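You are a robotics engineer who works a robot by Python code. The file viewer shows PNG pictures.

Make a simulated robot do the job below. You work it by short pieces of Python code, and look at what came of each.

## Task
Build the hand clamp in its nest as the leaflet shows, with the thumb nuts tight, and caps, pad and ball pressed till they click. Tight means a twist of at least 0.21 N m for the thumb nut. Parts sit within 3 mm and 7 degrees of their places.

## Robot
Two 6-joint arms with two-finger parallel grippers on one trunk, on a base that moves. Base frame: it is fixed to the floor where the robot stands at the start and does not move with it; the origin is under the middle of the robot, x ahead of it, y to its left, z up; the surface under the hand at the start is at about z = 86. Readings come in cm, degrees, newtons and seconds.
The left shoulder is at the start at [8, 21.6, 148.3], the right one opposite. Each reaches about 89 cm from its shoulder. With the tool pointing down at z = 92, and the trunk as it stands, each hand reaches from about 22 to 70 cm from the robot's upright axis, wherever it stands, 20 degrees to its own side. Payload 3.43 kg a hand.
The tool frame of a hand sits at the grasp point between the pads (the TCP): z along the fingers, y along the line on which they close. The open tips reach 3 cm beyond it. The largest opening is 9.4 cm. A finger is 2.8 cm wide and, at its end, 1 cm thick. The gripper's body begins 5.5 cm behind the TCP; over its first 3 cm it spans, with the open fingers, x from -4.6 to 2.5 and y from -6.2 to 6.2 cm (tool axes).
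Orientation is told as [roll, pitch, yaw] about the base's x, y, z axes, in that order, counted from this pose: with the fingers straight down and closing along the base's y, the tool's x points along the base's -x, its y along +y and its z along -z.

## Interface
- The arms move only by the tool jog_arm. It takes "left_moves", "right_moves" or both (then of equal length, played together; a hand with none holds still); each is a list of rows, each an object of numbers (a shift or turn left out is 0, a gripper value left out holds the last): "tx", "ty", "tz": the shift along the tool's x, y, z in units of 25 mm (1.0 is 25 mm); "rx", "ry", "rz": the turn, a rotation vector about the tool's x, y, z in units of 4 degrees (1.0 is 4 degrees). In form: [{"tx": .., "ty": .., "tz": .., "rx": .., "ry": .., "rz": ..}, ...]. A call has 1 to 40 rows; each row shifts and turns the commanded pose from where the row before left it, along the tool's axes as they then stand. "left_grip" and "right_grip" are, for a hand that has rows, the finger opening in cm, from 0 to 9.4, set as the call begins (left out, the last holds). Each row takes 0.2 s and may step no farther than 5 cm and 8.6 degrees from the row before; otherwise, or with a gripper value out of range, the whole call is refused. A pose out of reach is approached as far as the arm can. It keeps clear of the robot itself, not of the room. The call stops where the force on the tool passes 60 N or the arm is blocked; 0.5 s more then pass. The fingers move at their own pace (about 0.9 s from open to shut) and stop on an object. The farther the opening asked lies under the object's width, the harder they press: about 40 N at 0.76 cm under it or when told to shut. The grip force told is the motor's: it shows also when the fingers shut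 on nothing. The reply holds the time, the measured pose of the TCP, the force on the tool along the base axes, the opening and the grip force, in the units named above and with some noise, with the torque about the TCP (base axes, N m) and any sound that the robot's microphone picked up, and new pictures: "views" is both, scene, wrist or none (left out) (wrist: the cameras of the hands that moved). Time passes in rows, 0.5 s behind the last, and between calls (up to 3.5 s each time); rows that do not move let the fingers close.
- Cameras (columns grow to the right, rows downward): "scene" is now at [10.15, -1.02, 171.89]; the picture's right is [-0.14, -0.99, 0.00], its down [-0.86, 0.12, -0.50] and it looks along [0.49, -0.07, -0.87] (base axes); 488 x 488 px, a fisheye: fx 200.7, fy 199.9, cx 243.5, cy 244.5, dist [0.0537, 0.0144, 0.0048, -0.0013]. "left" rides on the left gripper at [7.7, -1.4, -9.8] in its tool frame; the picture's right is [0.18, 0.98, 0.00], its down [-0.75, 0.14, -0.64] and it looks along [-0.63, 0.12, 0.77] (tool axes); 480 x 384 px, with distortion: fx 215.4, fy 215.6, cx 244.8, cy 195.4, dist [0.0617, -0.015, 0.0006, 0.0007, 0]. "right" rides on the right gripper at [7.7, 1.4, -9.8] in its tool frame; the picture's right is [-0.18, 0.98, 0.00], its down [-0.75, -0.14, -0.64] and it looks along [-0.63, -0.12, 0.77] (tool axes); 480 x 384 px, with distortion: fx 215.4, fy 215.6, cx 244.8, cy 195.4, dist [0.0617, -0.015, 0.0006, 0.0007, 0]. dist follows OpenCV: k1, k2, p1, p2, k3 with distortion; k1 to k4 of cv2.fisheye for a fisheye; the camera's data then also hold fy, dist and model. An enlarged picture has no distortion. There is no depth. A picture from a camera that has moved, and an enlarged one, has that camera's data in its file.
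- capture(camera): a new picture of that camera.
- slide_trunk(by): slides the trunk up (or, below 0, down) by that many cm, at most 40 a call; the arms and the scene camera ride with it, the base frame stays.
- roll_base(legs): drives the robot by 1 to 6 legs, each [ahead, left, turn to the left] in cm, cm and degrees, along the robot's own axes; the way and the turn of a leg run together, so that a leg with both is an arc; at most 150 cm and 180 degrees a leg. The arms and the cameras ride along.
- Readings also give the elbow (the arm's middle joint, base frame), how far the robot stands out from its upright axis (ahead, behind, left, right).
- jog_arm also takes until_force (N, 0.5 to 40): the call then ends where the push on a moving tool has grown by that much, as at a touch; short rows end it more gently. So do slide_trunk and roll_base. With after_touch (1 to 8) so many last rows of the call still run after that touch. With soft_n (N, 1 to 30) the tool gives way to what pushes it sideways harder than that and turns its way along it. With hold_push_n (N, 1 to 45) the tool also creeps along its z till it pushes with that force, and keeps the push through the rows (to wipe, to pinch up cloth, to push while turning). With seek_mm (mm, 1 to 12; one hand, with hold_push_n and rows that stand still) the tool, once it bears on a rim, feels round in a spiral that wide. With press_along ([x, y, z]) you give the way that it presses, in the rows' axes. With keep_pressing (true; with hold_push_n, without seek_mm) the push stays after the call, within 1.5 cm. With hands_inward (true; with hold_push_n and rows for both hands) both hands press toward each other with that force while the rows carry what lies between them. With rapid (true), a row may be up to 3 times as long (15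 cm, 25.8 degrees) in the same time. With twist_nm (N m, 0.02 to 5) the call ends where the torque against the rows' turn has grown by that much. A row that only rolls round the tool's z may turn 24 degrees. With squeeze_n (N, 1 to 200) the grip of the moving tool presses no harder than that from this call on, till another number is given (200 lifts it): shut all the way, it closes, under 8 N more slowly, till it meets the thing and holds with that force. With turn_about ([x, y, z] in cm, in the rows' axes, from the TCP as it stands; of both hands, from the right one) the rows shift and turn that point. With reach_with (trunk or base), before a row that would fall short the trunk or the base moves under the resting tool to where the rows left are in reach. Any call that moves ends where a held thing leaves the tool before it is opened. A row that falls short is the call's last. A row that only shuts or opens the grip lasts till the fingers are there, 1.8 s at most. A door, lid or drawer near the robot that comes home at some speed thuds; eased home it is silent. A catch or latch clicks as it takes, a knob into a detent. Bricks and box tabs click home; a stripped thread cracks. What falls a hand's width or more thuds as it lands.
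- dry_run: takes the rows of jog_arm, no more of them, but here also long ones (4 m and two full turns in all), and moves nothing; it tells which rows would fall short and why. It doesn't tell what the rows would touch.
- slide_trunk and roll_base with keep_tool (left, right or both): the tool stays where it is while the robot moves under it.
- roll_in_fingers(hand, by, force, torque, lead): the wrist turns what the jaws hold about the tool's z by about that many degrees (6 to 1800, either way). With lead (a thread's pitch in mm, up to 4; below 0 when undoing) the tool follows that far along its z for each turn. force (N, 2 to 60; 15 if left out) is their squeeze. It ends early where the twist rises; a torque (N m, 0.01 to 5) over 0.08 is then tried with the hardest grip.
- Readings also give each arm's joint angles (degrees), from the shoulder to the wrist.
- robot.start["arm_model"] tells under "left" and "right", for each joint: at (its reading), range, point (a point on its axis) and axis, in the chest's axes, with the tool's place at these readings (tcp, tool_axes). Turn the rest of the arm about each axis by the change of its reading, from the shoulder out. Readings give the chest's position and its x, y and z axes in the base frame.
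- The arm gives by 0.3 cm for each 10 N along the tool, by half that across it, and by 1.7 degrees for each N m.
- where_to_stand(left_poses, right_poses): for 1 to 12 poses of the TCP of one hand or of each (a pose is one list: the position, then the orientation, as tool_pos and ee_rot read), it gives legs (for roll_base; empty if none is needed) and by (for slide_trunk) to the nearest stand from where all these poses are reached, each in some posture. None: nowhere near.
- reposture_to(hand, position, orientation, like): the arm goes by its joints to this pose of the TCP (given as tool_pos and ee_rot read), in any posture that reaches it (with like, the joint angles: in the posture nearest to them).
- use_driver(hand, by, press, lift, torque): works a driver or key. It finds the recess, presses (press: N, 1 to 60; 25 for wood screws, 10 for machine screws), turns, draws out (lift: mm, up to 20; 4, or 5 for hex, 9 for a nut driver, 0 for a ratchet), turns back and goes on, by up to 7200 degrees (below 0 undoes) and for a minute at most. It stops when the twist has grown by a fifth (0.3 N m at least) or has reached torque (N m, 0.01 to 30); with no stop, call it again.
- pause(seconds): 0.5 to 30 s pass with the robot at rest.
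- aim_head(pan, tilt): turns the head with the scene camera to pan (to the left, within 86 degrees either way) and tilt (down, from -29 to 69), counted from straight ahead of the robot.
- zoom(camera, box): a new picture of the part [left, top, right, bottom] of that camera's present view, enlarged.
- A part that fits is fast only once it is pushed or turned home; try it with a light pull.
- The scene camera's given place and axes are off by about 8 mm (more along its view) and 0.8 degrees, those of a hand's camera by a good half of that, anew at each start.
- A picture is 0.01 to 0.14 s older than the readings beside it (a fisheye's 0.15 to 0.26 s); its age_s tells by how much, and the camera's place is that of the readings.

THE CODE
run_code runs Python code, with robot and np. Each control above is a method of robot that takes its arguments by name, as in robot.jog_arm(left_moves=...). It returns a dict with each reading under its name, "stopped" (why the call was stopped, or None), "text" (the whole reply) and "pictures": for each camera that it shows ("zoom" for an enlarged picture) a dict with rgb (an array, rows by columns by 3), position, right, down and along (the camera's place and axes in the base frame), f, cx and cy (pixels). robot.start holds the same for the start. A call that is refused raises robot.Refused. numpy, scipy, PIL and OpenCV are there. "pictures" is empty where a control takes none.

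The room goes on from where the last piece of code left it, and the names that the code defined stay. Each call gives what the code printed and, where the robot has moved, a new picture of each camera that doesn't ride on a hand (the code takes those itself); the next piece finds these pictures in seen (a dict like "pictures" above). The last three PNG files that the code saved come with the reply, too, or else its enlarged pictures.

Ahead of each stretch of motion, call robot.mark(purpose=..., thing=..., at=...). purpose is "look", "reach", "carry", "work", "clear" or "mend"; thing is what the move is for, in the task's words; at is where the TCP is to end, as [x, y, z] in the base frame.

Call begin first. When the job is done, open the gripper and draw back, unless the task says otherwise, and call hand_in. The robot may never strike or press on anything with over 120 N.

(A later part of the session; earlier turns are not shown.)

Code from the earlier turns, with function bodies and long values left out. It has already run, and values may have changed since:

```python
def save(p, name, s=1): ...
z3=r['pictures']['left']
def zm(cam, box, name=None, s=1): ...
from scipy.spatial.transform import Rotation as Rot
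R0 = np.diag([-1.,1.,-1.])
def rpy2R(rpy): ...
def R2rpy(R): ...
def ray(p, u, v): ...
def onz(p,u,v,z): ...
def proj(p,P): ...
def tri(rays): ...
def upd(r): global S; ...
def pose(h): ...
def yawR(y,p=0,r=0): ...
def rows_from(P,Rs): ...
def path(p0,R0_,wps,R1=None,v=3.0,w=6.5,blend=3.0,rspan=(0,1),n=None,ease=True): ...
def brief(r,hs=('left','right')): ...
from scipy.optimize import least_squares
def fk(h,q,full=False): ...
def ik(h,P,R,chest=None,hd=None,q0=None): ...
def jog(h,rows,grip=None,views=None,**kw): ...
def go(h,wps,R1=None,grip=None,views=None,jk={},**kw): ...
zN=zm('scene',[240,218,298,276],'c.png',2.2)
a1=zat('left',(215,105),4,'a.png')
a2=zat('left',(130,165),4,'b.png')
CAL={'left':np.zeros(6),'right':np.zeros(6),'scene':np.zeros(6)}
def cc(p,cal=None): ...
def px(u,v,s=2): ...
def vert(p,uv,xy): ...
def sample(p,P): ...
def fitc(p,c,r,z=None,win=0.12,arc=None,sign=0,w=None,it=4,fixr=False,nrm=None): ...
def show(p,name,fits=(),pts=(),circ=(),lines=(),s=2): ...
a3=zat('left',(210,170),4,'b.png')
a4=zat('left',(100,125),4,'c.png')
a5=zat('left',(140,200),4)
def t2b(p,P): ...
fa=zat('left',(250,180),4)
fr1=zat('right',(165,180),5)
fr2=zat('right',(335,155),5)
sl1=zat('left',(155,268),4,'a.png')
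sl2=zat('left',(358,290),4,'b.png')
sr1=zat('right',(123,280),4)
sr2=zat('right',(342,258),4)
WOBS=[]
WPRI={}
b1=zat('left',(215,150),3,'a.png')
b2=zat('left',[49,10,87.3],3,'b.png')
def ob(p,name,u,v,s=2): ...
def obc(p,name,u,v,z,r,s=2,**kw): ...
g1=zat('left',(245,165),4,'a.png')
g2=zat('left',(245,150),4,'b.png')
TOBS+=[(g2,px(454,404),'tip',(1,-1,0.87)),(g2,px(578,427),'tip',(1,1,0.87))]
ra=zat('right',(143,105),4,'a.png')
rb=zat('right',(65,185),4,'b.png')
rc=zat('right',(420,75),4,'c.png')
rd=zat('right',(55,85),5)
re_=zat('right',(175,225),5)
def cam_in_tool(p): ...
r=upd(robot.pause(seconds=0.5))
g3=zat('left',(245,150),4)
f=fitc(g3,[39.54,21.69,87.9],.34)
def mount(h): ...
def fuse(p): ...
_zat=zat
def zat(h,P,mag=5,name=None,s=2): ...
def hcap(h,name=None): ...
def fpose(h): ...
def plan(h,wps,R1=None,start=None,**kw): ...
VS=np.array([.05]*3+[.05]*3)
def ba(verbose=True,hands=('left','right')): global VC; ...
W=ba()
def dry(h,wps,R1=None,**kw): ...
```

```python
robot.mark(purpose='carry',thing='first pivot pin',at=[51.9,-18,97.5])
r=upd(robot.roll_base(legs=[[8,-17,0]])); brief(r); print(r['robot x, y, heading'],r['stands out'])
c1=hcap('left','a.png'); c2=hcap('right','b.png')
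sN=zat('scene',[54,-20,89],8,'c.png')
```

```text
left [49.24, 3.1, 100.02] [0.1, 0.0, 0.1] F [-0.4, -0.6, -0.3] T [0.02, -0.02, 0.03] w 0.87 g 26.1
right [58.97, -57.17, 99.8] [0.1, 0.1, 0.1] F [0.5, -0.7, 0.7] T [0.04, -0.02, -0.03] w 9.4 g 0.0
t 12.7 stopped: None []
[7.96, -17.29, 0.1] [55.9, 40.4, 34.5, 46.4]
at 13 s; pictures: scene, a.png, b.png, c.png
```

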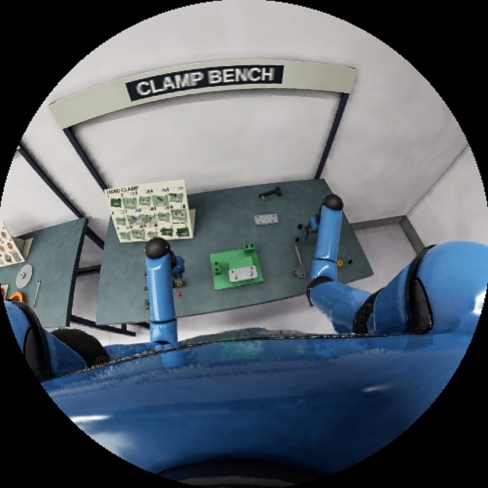

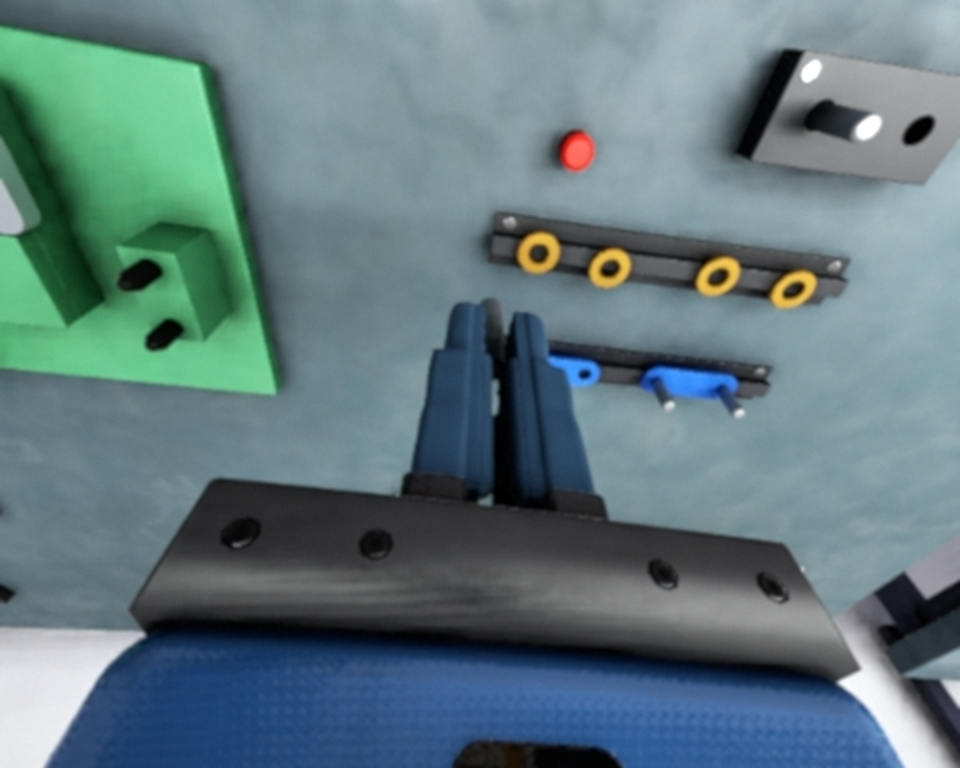

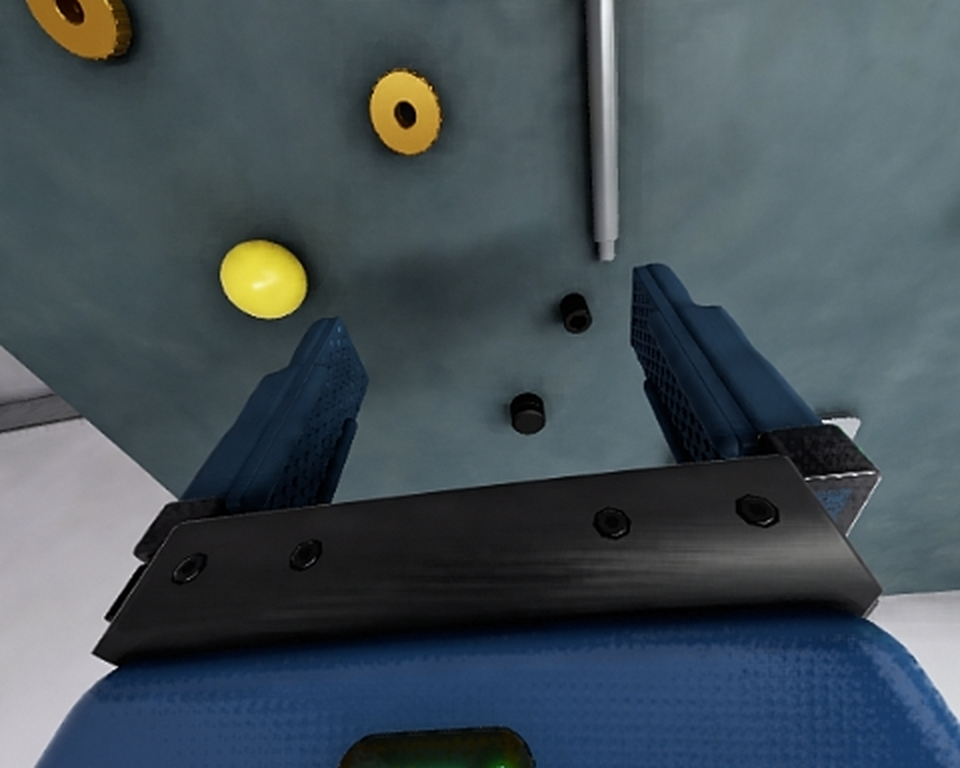

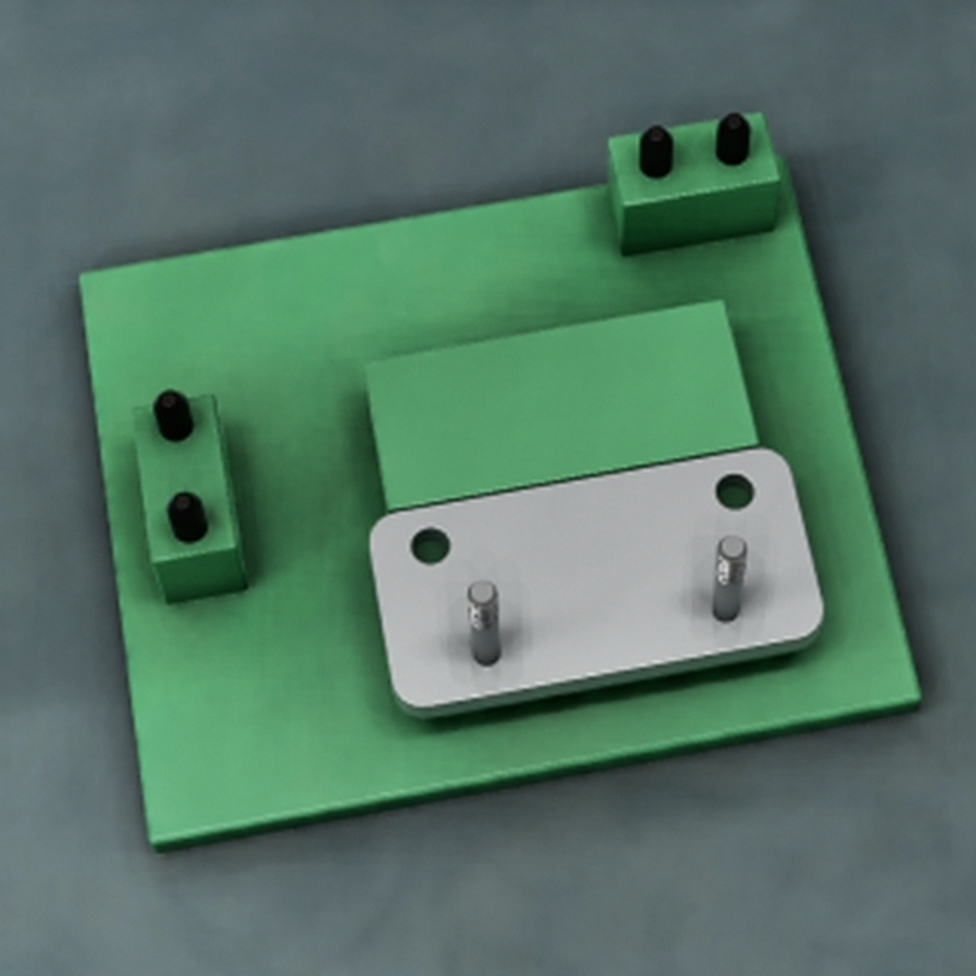

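```python
rf=zat('right',(285,165),4,'a.png'); rg=zat('right',(165,100),3,'b.png')
la=zat('left',(90,150),3.5,'c.png'); lb=zat('left',(285,110),4); lc=zat('left',(375,160),4); ld=zat('left',(425,60),4)
```

```text
at 13 s; pictures: a.png, b.png, c.png
```

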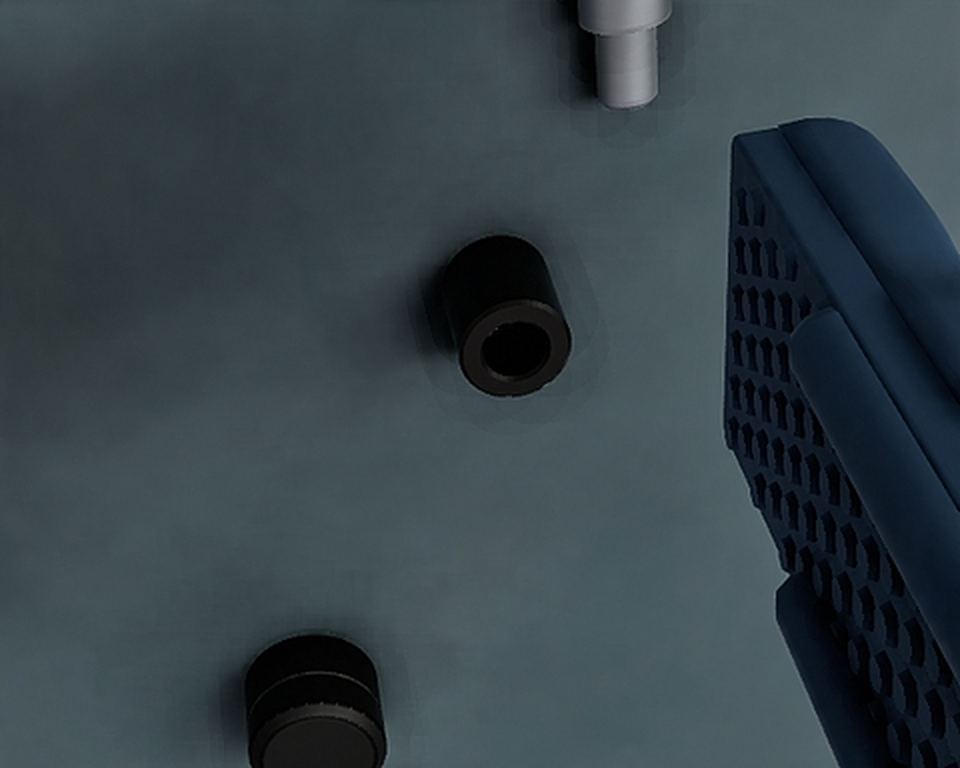

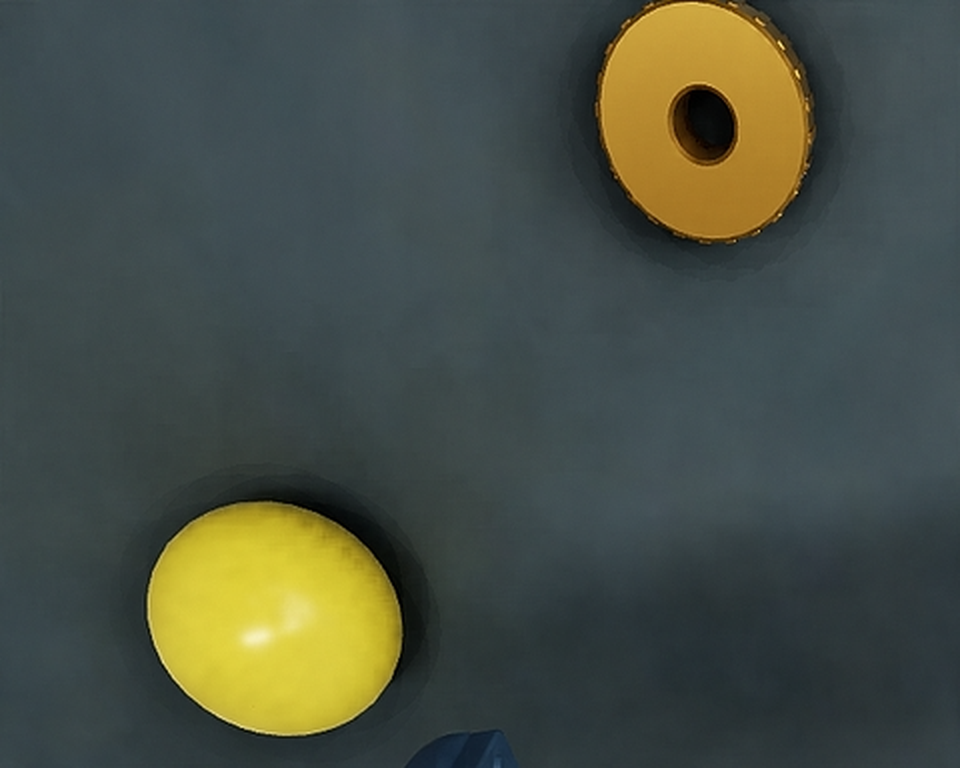

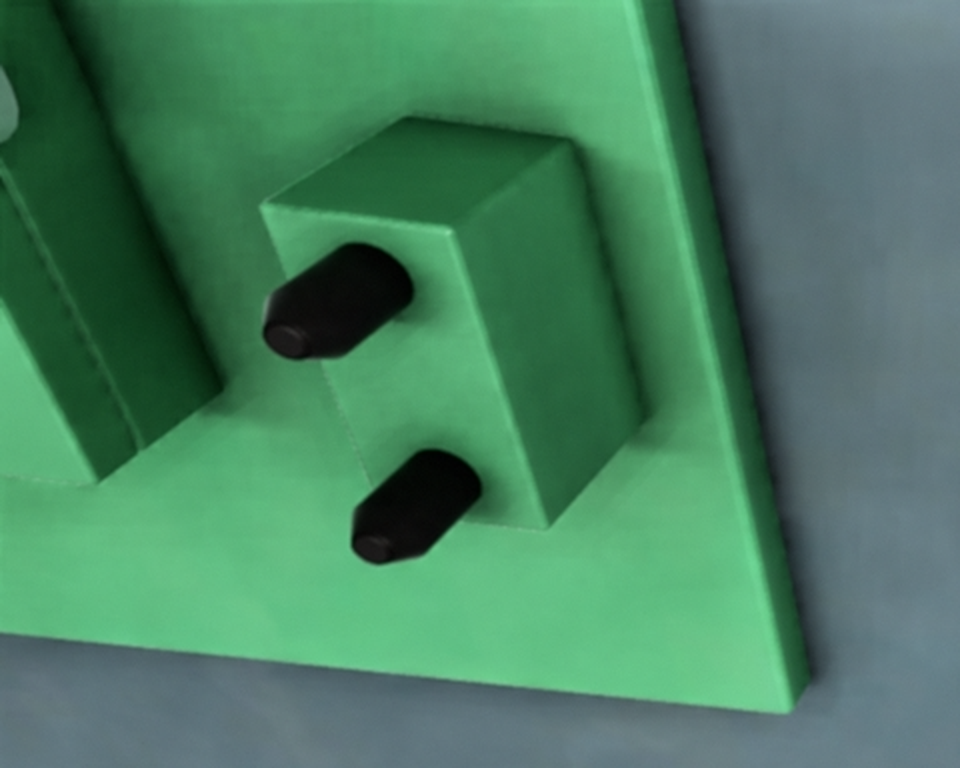

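```python
save(lb,'a.png',2); save(lc,'b.png',2); save(ld,'c.png',2)
```

```text
at 13 s; pictures: a.png, b.png, c.png
```

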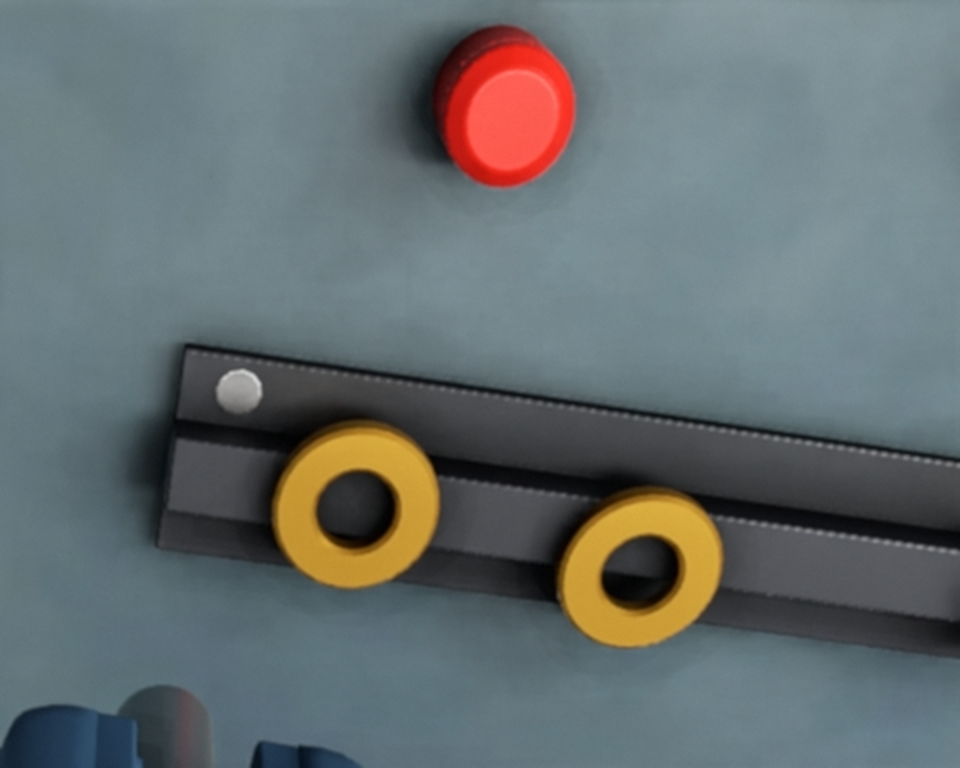

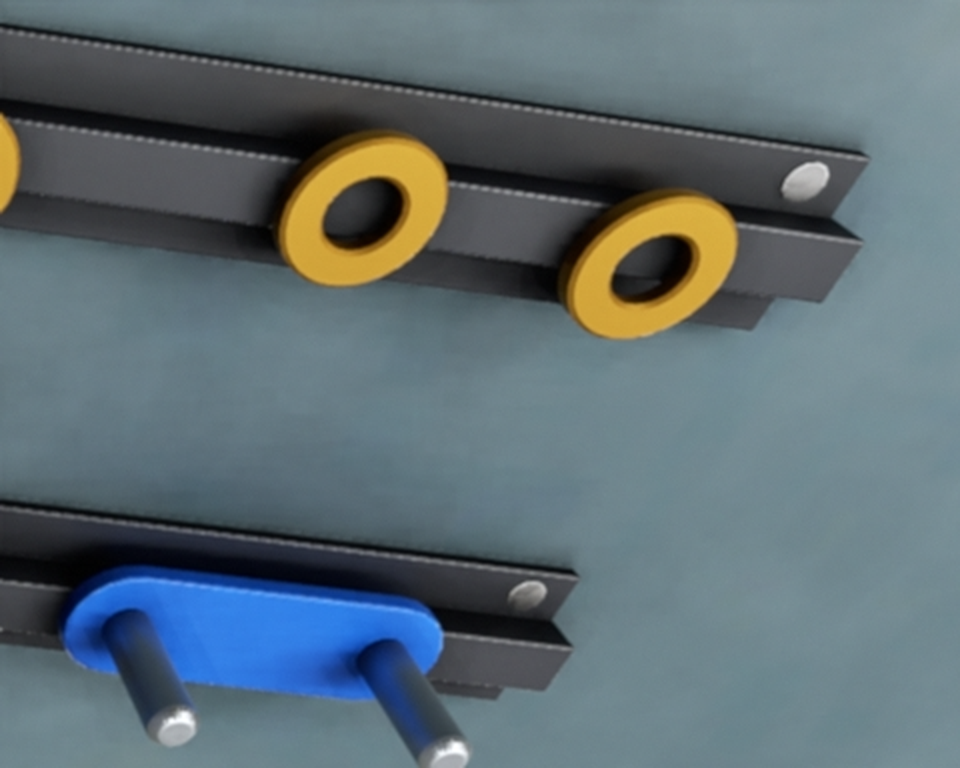

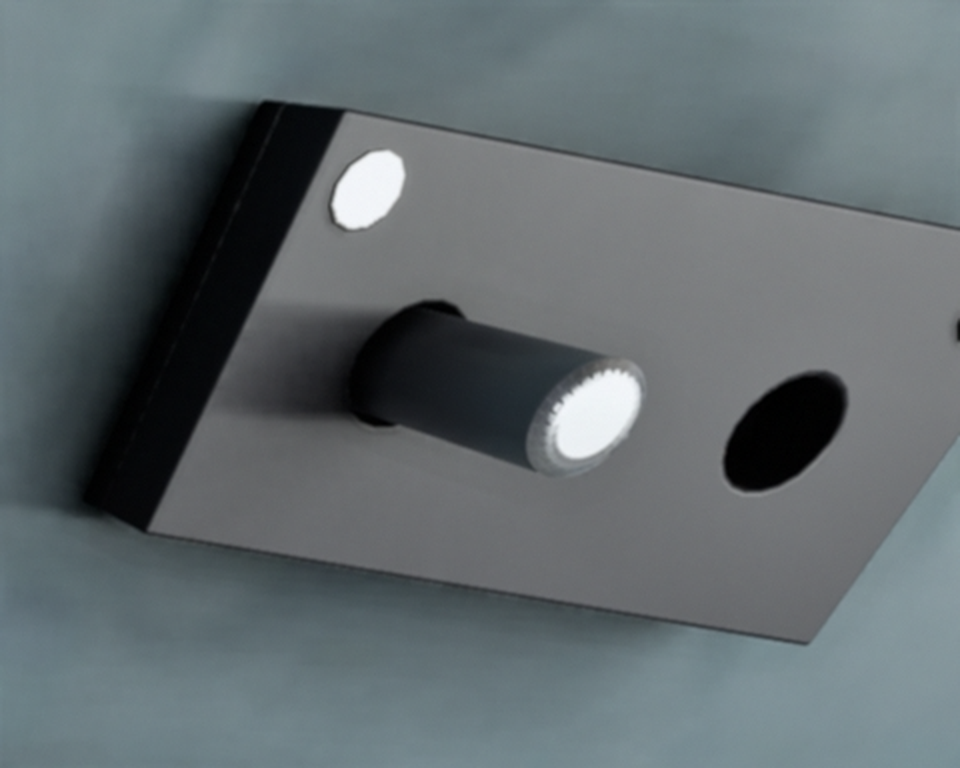

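```python
for p,L in ((ld,dict(hb1=(263,100),ht1=(346,110),ht3=(146,532),ht4=(808,644),p2=(598,414))),(a1,dict(ht4=(797,600))),(g2,dict(ht4=(609,311))),
            (lb,dict(r1=(185,348),r2=(173,436))),(lc,dict(r5=(868,158),r6=(862,241),r7=(579,578),r8=(574,649))),(a3,dict(r5=(820,308),r6=(812,388),r7=(751,665),r8=(745,730))),
            (a4,dict(cap1=(412,311))),(lb,dict(cap1=(512,120))),(b2,dict(cap1=(120,143))),
            (rb,dict(nut1=(611,238),ball=(316,615))),(rg,dict(nut1=(703,124),ball=(275,619)))):
    for n,(u,v) in L.items(): ob(p,n,u,v)
obc(ld,'rv1',368,190,87.72,.34)
W=ba()
for k,v in W.items(): print(k,v)
sN['h']='scene'; zN['h']='scene'
for n,a,b,c in (('holeR',(811,548),(735,491),(275,611)),('studR',(849,587),(733,548),(830,324)),('holeL',(486,604),(431,545),None),('studL',(581,633),(483,592),None)):
    rs=[ray(zN,*px(*a,2.2)),ray(sN,*px(*b))]+([ray(cc(rc),*px(*c))] if c else [])
    print(n,tri(rs))
```

```text
cal L [-0.05 -0.53 -0.31  0.22  0.01 -0.11] sd [0.04 0.07 0.09 0.23 0.16 0.13]
cal R [ 0.01 -0.12  0.05  0.21  0.22 -0.36] sd [0.04 0.07 0.08 0.24 0.16 0.13]
g [ 1.41  0.1   2.99  2.51 -6.41  2.15  3.92]
worst [('tip', 'left', 0.065), ('r2', 'left', 0.062), ('tip', 'right', 0.059), ('tip', 'right', 0.047), ('p2', 'left', 0.04), ('cap1', 'left', 0.038)]
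view corr max [0.06 0.06 0.04 0.09 0.01 0.07]
ball [ 59.15 -69.15  87.95]
cap1 [44.42  6.29 87.49]
hb1 [39.51 13.88 85.96]
hb2 [39.12 22.24 85.95]
ht1 [39.52 13.88 87.6 ]
ht2 [39.11 22.22 87.62]
ht3 [43.37 14.05 87.59]
ht4 [43.02 22.44 87.52]
nut1 [ 53.41 -59.73  87.45]
p1 [41.18 20.4  90.73]
p2 [41.34 15.89 90.76]
r1 [48.04  3.2  86.25]
r2 [48.98  3.22 87.04]
r3 [55.58  3.5  86.21]
r4 [56.6   3.48 86.95]
r5 [47.17 23.14 86.08]
r6 [48.08 23.19 86.89]
r7 [54.66 23.46 86.12]
r8 [55.56 23.52 86.9 ]
rv1 [40.05 14.47 87.67]
rv2 [39.7  21.69 87.7 ]
holeR (array([ 52.19, -26.76,  89.51]), [0.3926157008989059, 0.21888483604992487, 0.5760833608992117])
studR (array([ 48.53, -25.93,  94.45]), [0.3412846259587864, 0.23364928209132899, 0.5167137740555783])
holeL (array([ 52.17, -18.04,  89.28]), [0.11496467893511816, 0.11496467893509235])
studL (array([ 48.86, -19.29,  93.62]), [0.09837708855817186, 0.0983770885581967])
at 13 s; pictures: none, as the robot has not moved
```

```python
robot.mark(purpose='carry',thing='first pivot pin',at=[51.7,-17.8,97.0])
r=go('left',[[51.7,-15.5,100.0],[51.7,-17.8,97.0]],yawR(0),v=3.2,blend=4)
d1=zat('left',(235,120),4,'a.png'); d2=zat('left',(110,100),3.5,'b.png'); d3=zat('left',(385,215),3.5,'c.png'); d4=zat('left',(140,190),3)
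```

```text
left [51.36, -17.89, 96.96] [0.0, 0.0, 0.1] F [-0.4, 0.5, -0.4] T [-0.01, -0.01, 0.01] w 0.87 g 25.8
t 15.0 stopped: None ["left joints allow a turn about the tool's z of: [200.0, -140.0]"]
at 15 s; pictures: scene, a.png, b.png, c.png
```

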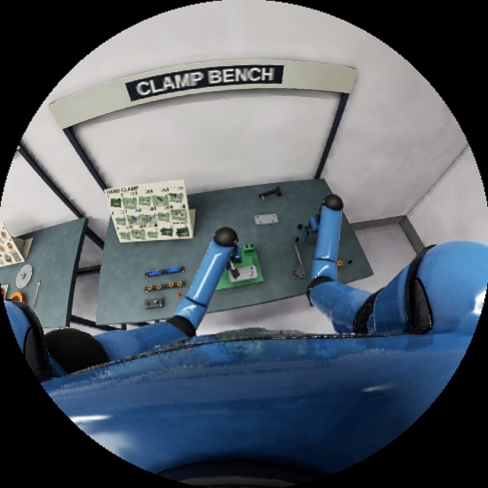

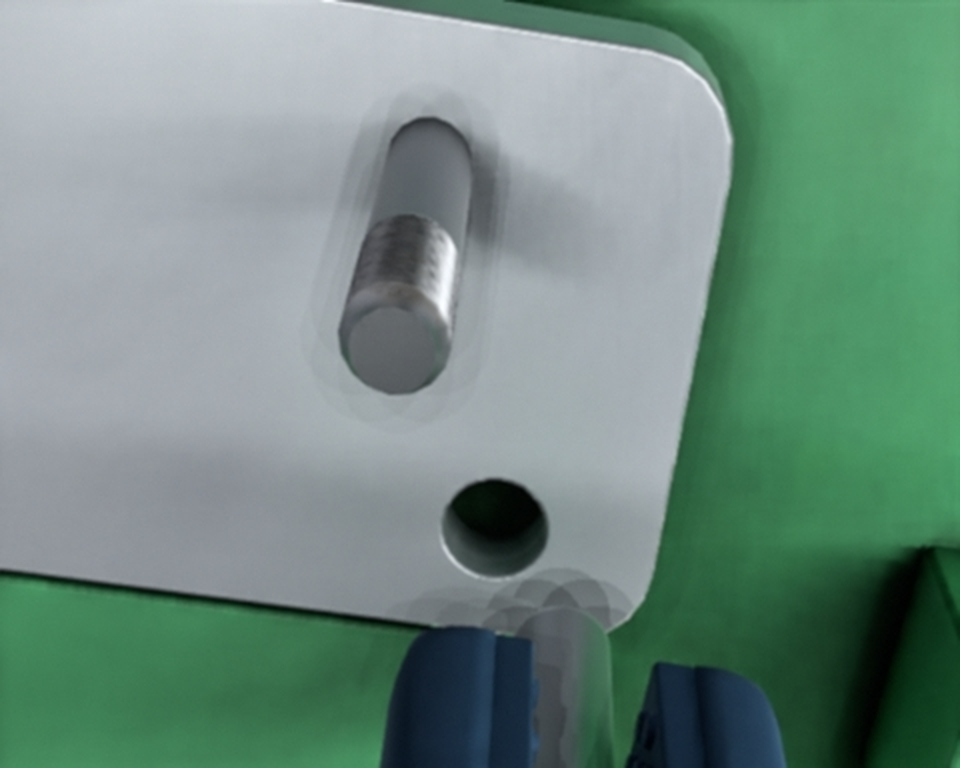

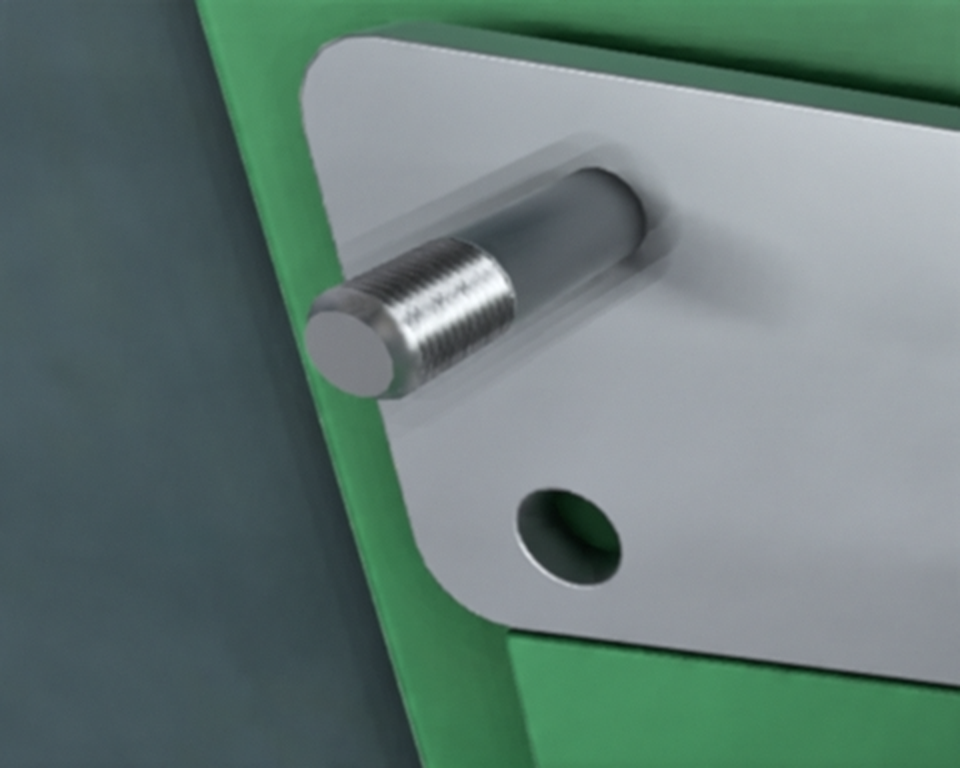

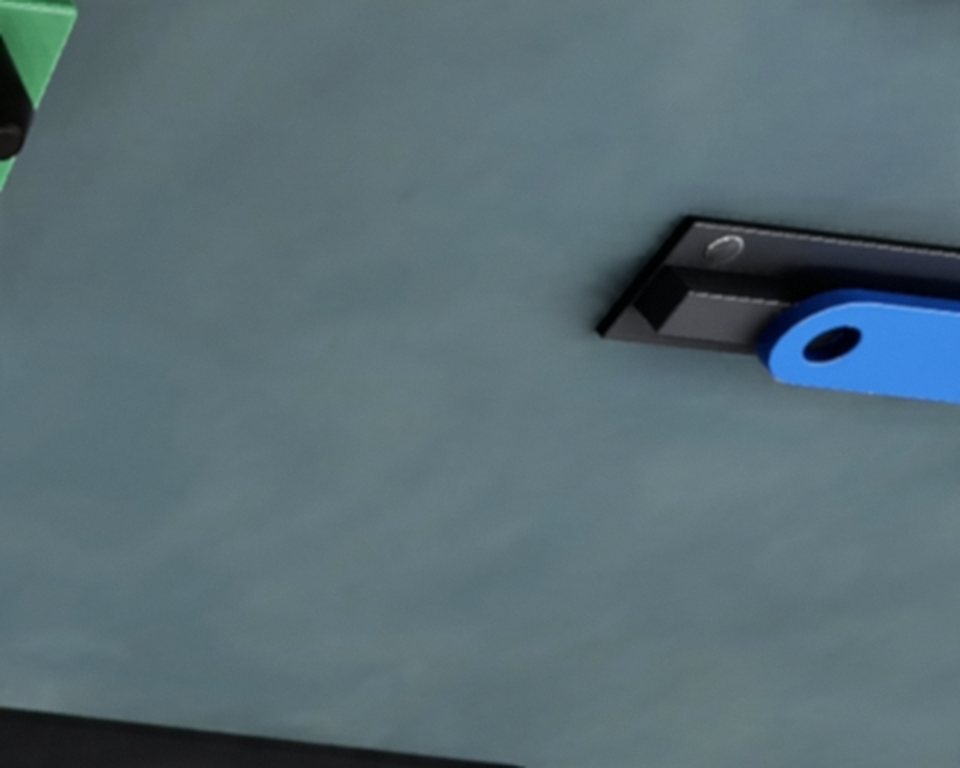

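```python
d5=zat('left',(320,185),4,'c.png')
fs=[obc(d1,'hL',495,528,89.3,.53),obc(d1,'sL',393,349,93.2,.33,win=0.05),obc(d2,'hR',569,536,89.3,.53),obc(d2,'sR',349,354,93.2,.33,win=0.05),obc(rc,'hR',275,611,89.3,.53),obc(rc,'sR',830,324,93.2,.33,win=0.05)]
for f in fs: print(f['c'],round(f['r'],3),round(f['rms'],3))
ob(d3,'r3',695,221); ob(d3,'r4',689,290)
im=np.concatenate([np.array(show(d1,None,fs[:2],s=1)),np.array(show(d2,None,fs[2:4],s=1)),np.array(show(rc,None,fs[4:],s=1))],1); save(im,'a.png')
save(d4,'b.png',2)
```

```text
[ 51.32 -18.69  89.3 ] 0.566 0.002
[ 48.17 -19.89  93.2 ] 0.363 0.013
[ 51.73 -27.86  89.3 ] 0.57 0.006
[ 48.53 -27.59  93.2 ] 0.342 0.003
[ 51.67 -26.79  89.3 ] 0.575 0.002
[ 48.4 -25.1  93.2] 0.331 0.003
at 15 s; pictures: c.png, a.png, b.png
```

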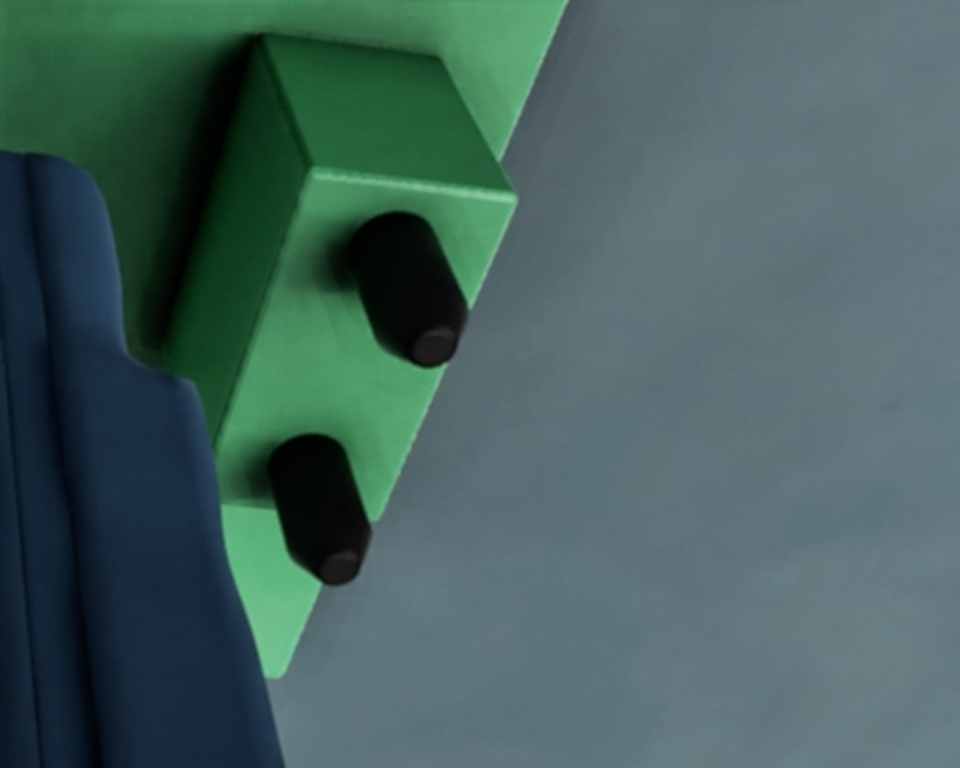

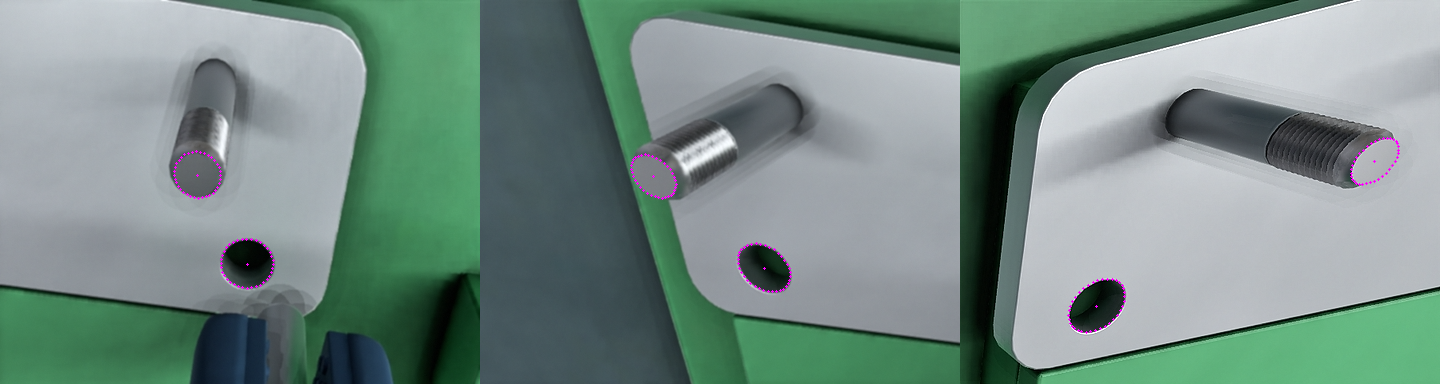

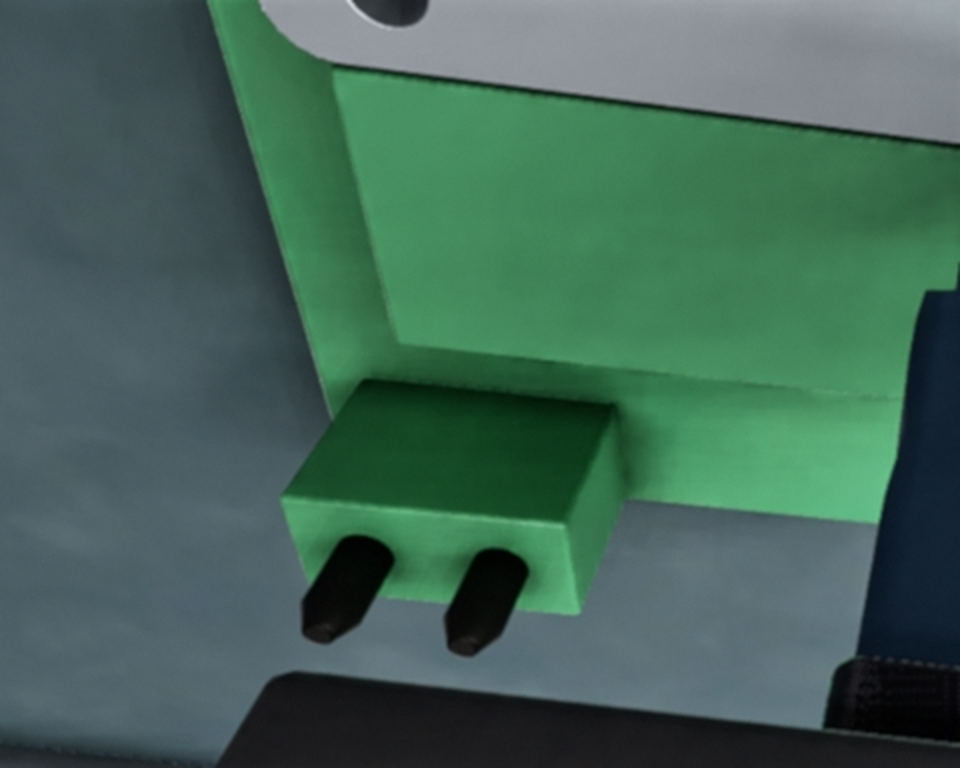

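```python
for p,L in ((la,dict(pa1=(286,342),pa2=(373,549),sa1=(262,206),sa2=(453,230),nc1=(790,712))),(d5,dict(pa1=(432,349),pa2=(339,569),sa1=(313,169),sa2=(516,194),nc1=(279,678)))):
    for n,(u,v) in L.items(): ob(p,n,u,v)
WPRI['hL']=(np.array([51.3,-18.6,89.9]),[5,5,.3]); WPRI['sL']=(np.array([48.2,-19.8,94.3]),[5,5,.3])
W=ba()
for k in ('hL','hR','sL','sR','pa1','pa2','sa1','sa2','nc1','r3','r4','p2'): print(k,W[k])
print(np.linalg.norm(W['hL']-W['hR']),np.linalg.norm(W['sL']-W['sR']))
print(d1['tp'])
```

```text
cal L [-0.02 -0.52 -0.31  0.28 -0.12 -0.03] sd [0.03 0.07 0.09 0.23 0.12 0.07]
cal R [ 0.   -0.1   0.06  0.29  0.23 -0.34] sd [0.04 0.07 0.08 0.24 0.14 0.11]
g [ 1.41  0.1   2.99  2.53 -6.43  2.14  3.9 ]
worst [('tip', 'left', 0.074), ('tip', 'right', 0.065), ('tip', 'right', 0.046), ('r2', 'left', 0.045), ('cap1', 'left', 0.045), ('p2', 'left', 0.04)]
view corr max [0.05 0.05 0.03 0.06 0.05 0.15]
hL [ 51.04 -18.7   89.9 ]
hR [ 51.23 -27.37  90.29]
sL [ 47.77 -19.83  94.3 ]
sR [ 47.82 -26.53  94.95]
pa1 [ 52.25 -12.18  92.5 ]
pa2 [ 55.36 -12.03  92.47]
sa1 [ 51.48 -13.35  90.59]
sa2 [ 51.4  -11.05  90.51]
nc1 [62.43 -9.35 87.09]
r3 [55.56  3.44 86.19]
r4 [56.48  3.48 86.99]
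p2 [41.34 15.88 90.73]
8.680838897041218 6.723014999422875
[ 51.41 -17.92  97.09]
at 15 s; pictures: none, as the robot has not moved
```

```python
def tpic(p):
    """same picture, in a frame with the TCP at 0 and axes as for a tool at rpy 0"""
    pm,Rm=mount(p['h']); q=dict(p); q['position']=R0@pm; q['right'],q['down'],q['along']=(R0@Rm).T; q['tp']=np.zeros(3); q['tR']=R0; return q
def vkey(p): return (p['h'],)+tuple(np.round(p['position'],1))
def vfix(p,v=None):
    """picture with the view's own correction from the fit applied"""
    if v is None: v=VC.get(vkey(p),np.zeros(6))
    q=cc(p,v); pm,Rm=mount(p['h']); Rc=np.stack([q['right'],q['down'],q['along']],1)
    q['tR']=Rc@Rm.T; q['tp']=q['position']-q['tR']@pm; return q
WPRI['hL']=(np.array([51.3,-18.6,90.25]),[5,5,.05]); WPRI['sL']=(np.array([48.2,-19.8,94.9]),[5,5,.05])
W=ba(False)
for k in ('hL','hR','sL','sR','sa1','sa2','p1'): print(k,W[k])
print('pin in hand at grip',W['p1']-vfix(g1)['tp'], W['p1']-vfix(b1)['tp'])
for p in (d1,g2,lb):
    for z in (-5.7,-5.9,-6.1):
        tp_=tpic(p); c=onz(cc(tp_),*px(*{id(d1):(563,655),id(g2):(484,418),id(lb):(165,733)}[id(p)]),z)
        f=fitc(tp_,c,0.5,arc=(110,220),fixr=True,win=0.08); print(z,f['c'],round(f['rms'],3))
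show(tpic(d1),'a.png',[fitc(tpic(d1),onz(cc(tpic(d1)),*px(563,655),-5.9),0.5,arc=(110,220),fixr=True,win=0.08)]);
print(vfix(d1)['tp'])
```

```text
hL [ 50.87 -18.72  90.25]
hR [ 51.23 -27.37  90.29]
sL [ 47.55 -19.82  94.9 ]
sR [ 47.82 -26.53  94.95]
sa1 [ 51.48 -13.35  90.59]
sa2 [ 51.4  -11.05  90.51]
p1 [41.19 20.4  90.7 ]
pin in hand at grip [ 0.13  0.05 -1.6 ] [ 0.21  0.04 -1.64]
-5.7 [ 0.13 -0.01 -5.7 ] 0.005
-5.9 [ 0.23  0.01 -5.9 ] 0.005
-6.1 [ 0.34  0.03 -6.1 ] 0.005
-5.7 [ 0.11 -0.04 -5.7 ] 0.002
-5.9 [ 0.21 -0.01 -5.9 ] 0.002
-6.1 [ 0.31  0.01 -6.1 ] 0.002
-5.7 [ 0.1  -0.04 -5.7 ] 0.002
-5.9 [ 0.2  -0.01 -5.9 ] 0.002
-6.1 [ 0.3   0.01 -6.1 ] 0.002
[ 51.43 -17.9   97.07]
at 15 s; pictures: a.png
```

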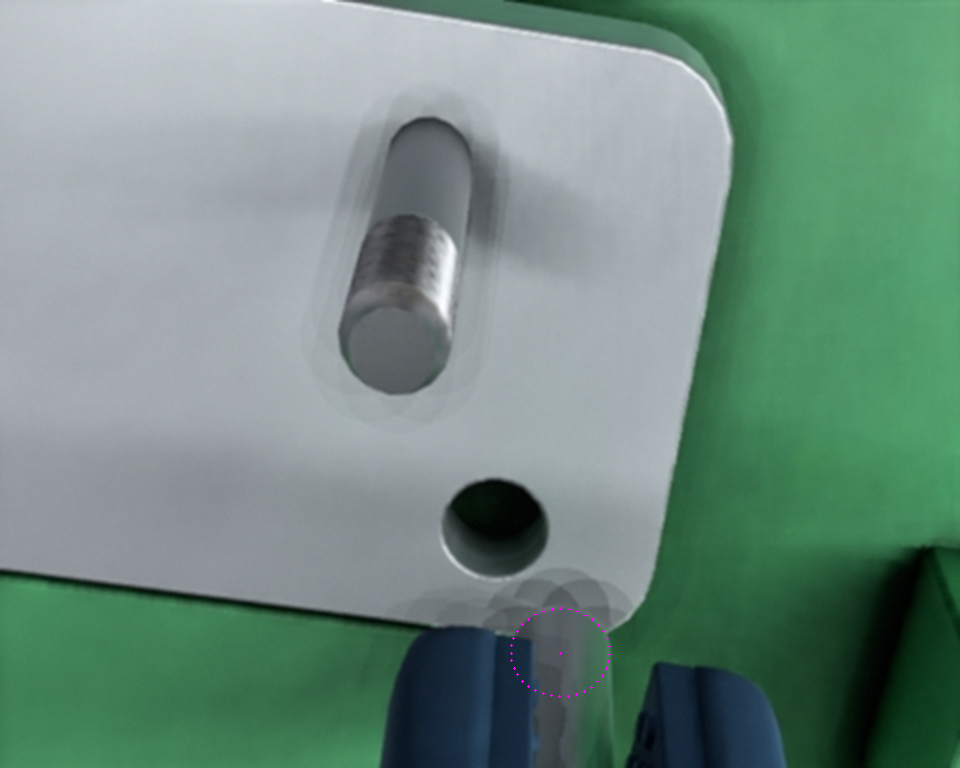

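```python
def rel(h,d,R=None,n=None,v=1.0,**kw):
    """rows for a straight base-frame shift d"""
    p,Rn=fpose(h); P,Rs=path(p,Rn,[p+np.array(d,float)],R,v=v,n=n,**kw); return rows_from(P,Rs)
robot.mark(purpose='carry',thing='first pivot pin',at=[50.69,-18.72,95.2])
st=vfix(d1)
r=go('left',[[50.69,-18.72,96.55]],yawR(0),start=(st['tp'],st['tR']),n=3)
e1=zat('left',(235,120),4); e2=zat('left',(110,100),3.5)
def locate(items,verbose=True):
    """items: (pic, uv, world point): the view's own correction"""
    def res(v):
        o=[]
        for p,uv,P in items:
            a,d=ray(cc(p,CAL[p['h']]+v),*uv); o+=list(np.cross(np.array(P)-a,d)/0.015)
        return np.r_[o,v/VS]
    s=least_squares(res,np.zeros(6),loss='soft_l1',f_scale=1.5)
    if verbose: print('view corr',s.x,'res',np.abs(s.fun[:-6]).max()*0.015)
    return s.x
fs=[fitc(e1,W['hL'],.54,win=.15,arc=(90,270)),fitc(e1,W['sL'],.31,win=.1),fitc(e2,W['hR'],.54,win=.15),fitc(e2,W['sR'],.31,win=.1)]
for f in fs: print(f['c'],round(f['r'],3),round(f['rms'],3))
show(e1,'a.png',fs[:2]); print(e1['tp'],'pin at',e1['tp']+[.18,0,-5.97])
```

```text
left [50.75, -18.41, 96.47] [0.0, 0.0, 0.1] F [-0.5, -0.3, -0.2] T [0.01, -0.02, 0.03] w 0.87 g 26.2
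t 16.1 stopped: None ["left joints allow a turn about the tool's z of: [200.0, -130.0]"]
[ 50.85 -18.66  90.25] 0.508 0.003
[ 47.44 -19.79  94.9 ] 0.382 0.007
[ 51.23 -27.29  90.29] 0.535 0.003
[ 47.82 -26.43  94.95] 0.297 0.0
[ 50.79 -18.42  96.49] pin at [ 50.97 -18.42  90.52]
at 16 s; pictures: scene, a.png
```

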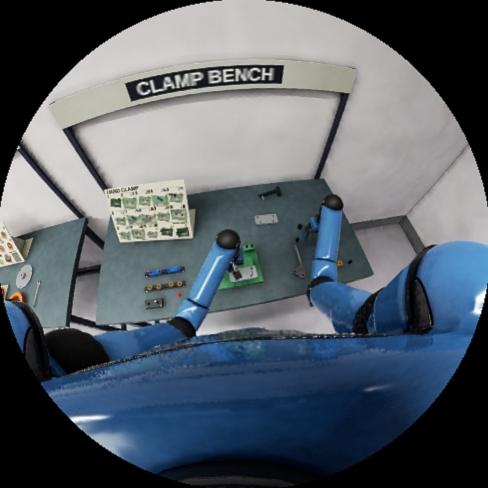

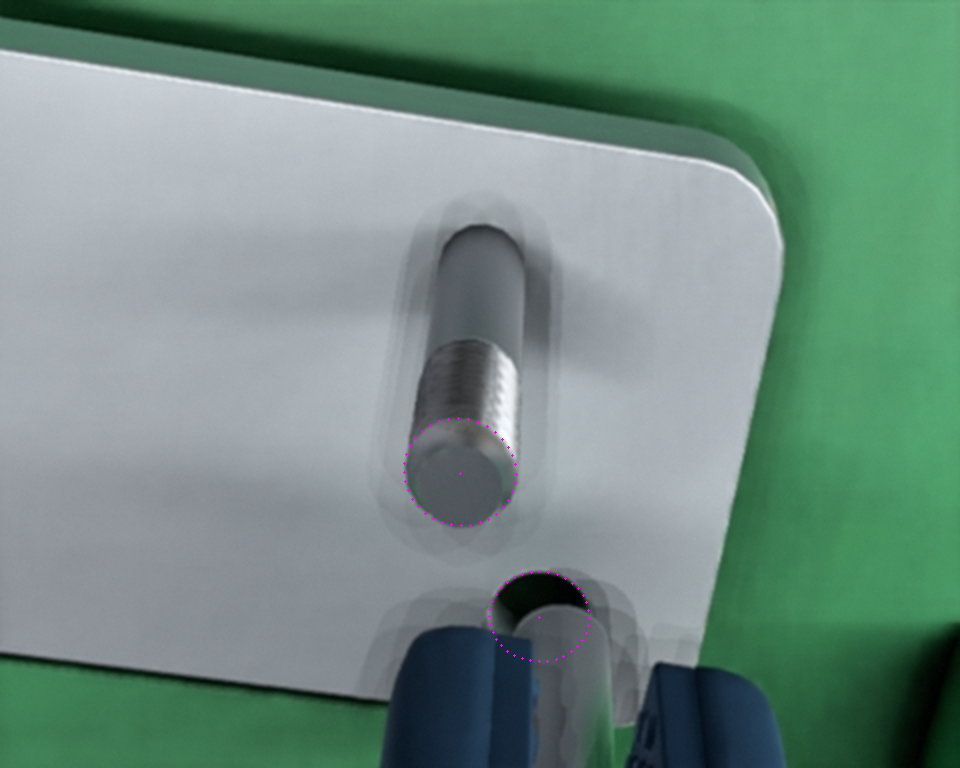

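```python
r=jog('left',rel('left',[-0.12,-0.24,-0.1],n=1))
e3=zat('left',(235,120),4); e4=zat('left',(110,100),3.5)
fs=[fitc(e3,W['hL'],.53,win=.12,arc=(110,250),fixr=True),fitc(e4,W['hR'],.54,win=.15),fitc(e4,W['sR'],.31,win=.1)]
for f in fs: print(f['c'],round(f['r'],3),round(f['rms'],3))
show(e3,'a.png',fs[:1]); print(e3['tp'],'pin at',e3['tp']+[.18,0,-5.97])
```

```text
left [50.58, -18.8, 96.35] [0.0, 0.0, 0.1] F [-1.4, 0.8, 0.5] T [0.01, 0.02, 0.04] w 0.87 g 25.5
t 16.6 stopped: None ["left joints allow a turn about the tool's z of: [200.0, -130.0]"]
[ 50.92 -18.77  90.25] 0.53 0.007
[ 51.27 -27.37  90.29] 0.535 0.003
[ 47.86 -26.53  94.95] 0.297 0.0
[ 50.63 -18.83  96.37] pin at [ 50.81 -18.83  90.4 ]
at 17 s; pictures: scene, a.png
```

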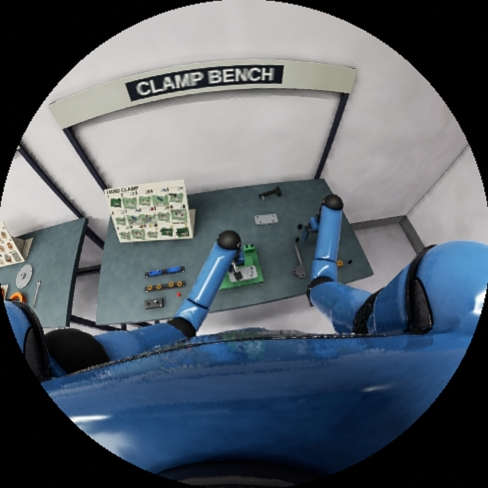

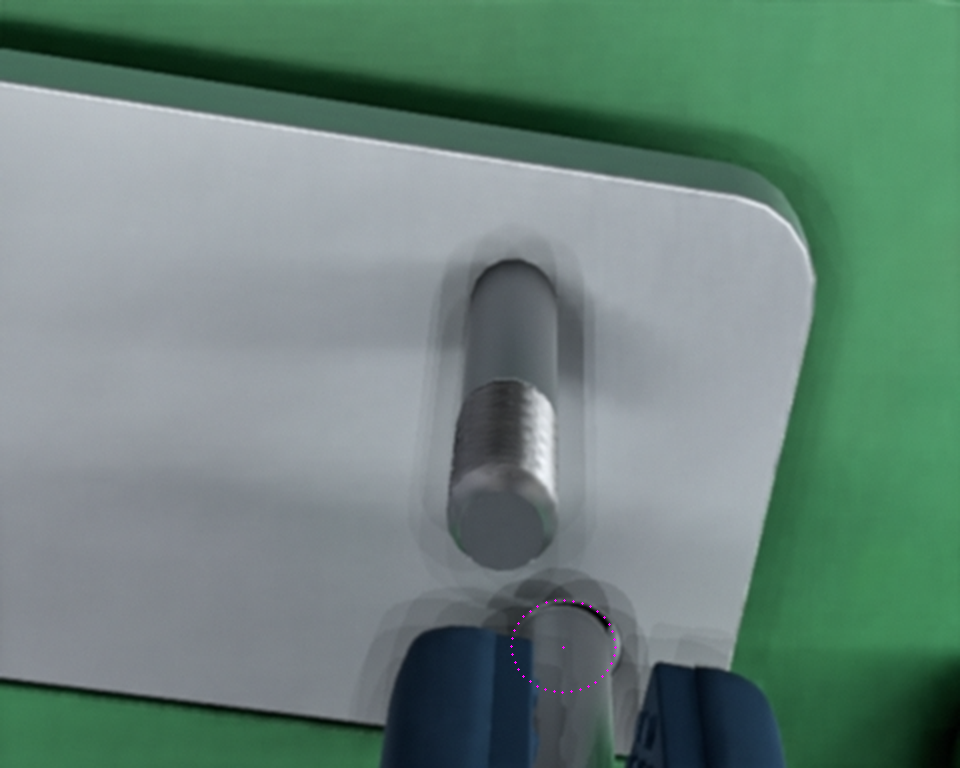

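```python
def trows(h,ds):
    """rows from a list of base-frame steps"""
    _,R=fpose(h); return [dict(zip(('tx','ty','tz'),map(float,R.T@np.array(d,float)/2.5))) for d in ds]
r=jog('left',trows('left',[[.09,.06,-.15]]+[[0,0,-.25]]*8),until_force=7)
e5=zat('left',(235,130),4,'a.png'); print(e5['tp'])
```

```text
left [50.78, -18.62, 94.99] [0.0, 0.0, 0.1] F [0.1, -0.3, 2.1] T [0.0, -0.02, -0.01] w 0.87 g 25.5
t 18.9 stopped: stopped in row 9 (left hand): the force on the tool changed by as much as was asked; the commanded pose now lies on the row's line, as far along as the tool got ["left joints allow a turn about the tool's z of: [200.0, -130.0]", "stopped in row 9 (left hand): the force on the tool changed by as much as was asked; the commanded pose now lies on the row's line, as far along as the tool got"]
[ 50.8  -18.6   95.04]
at 19 s; pictures: scene, a.png
```

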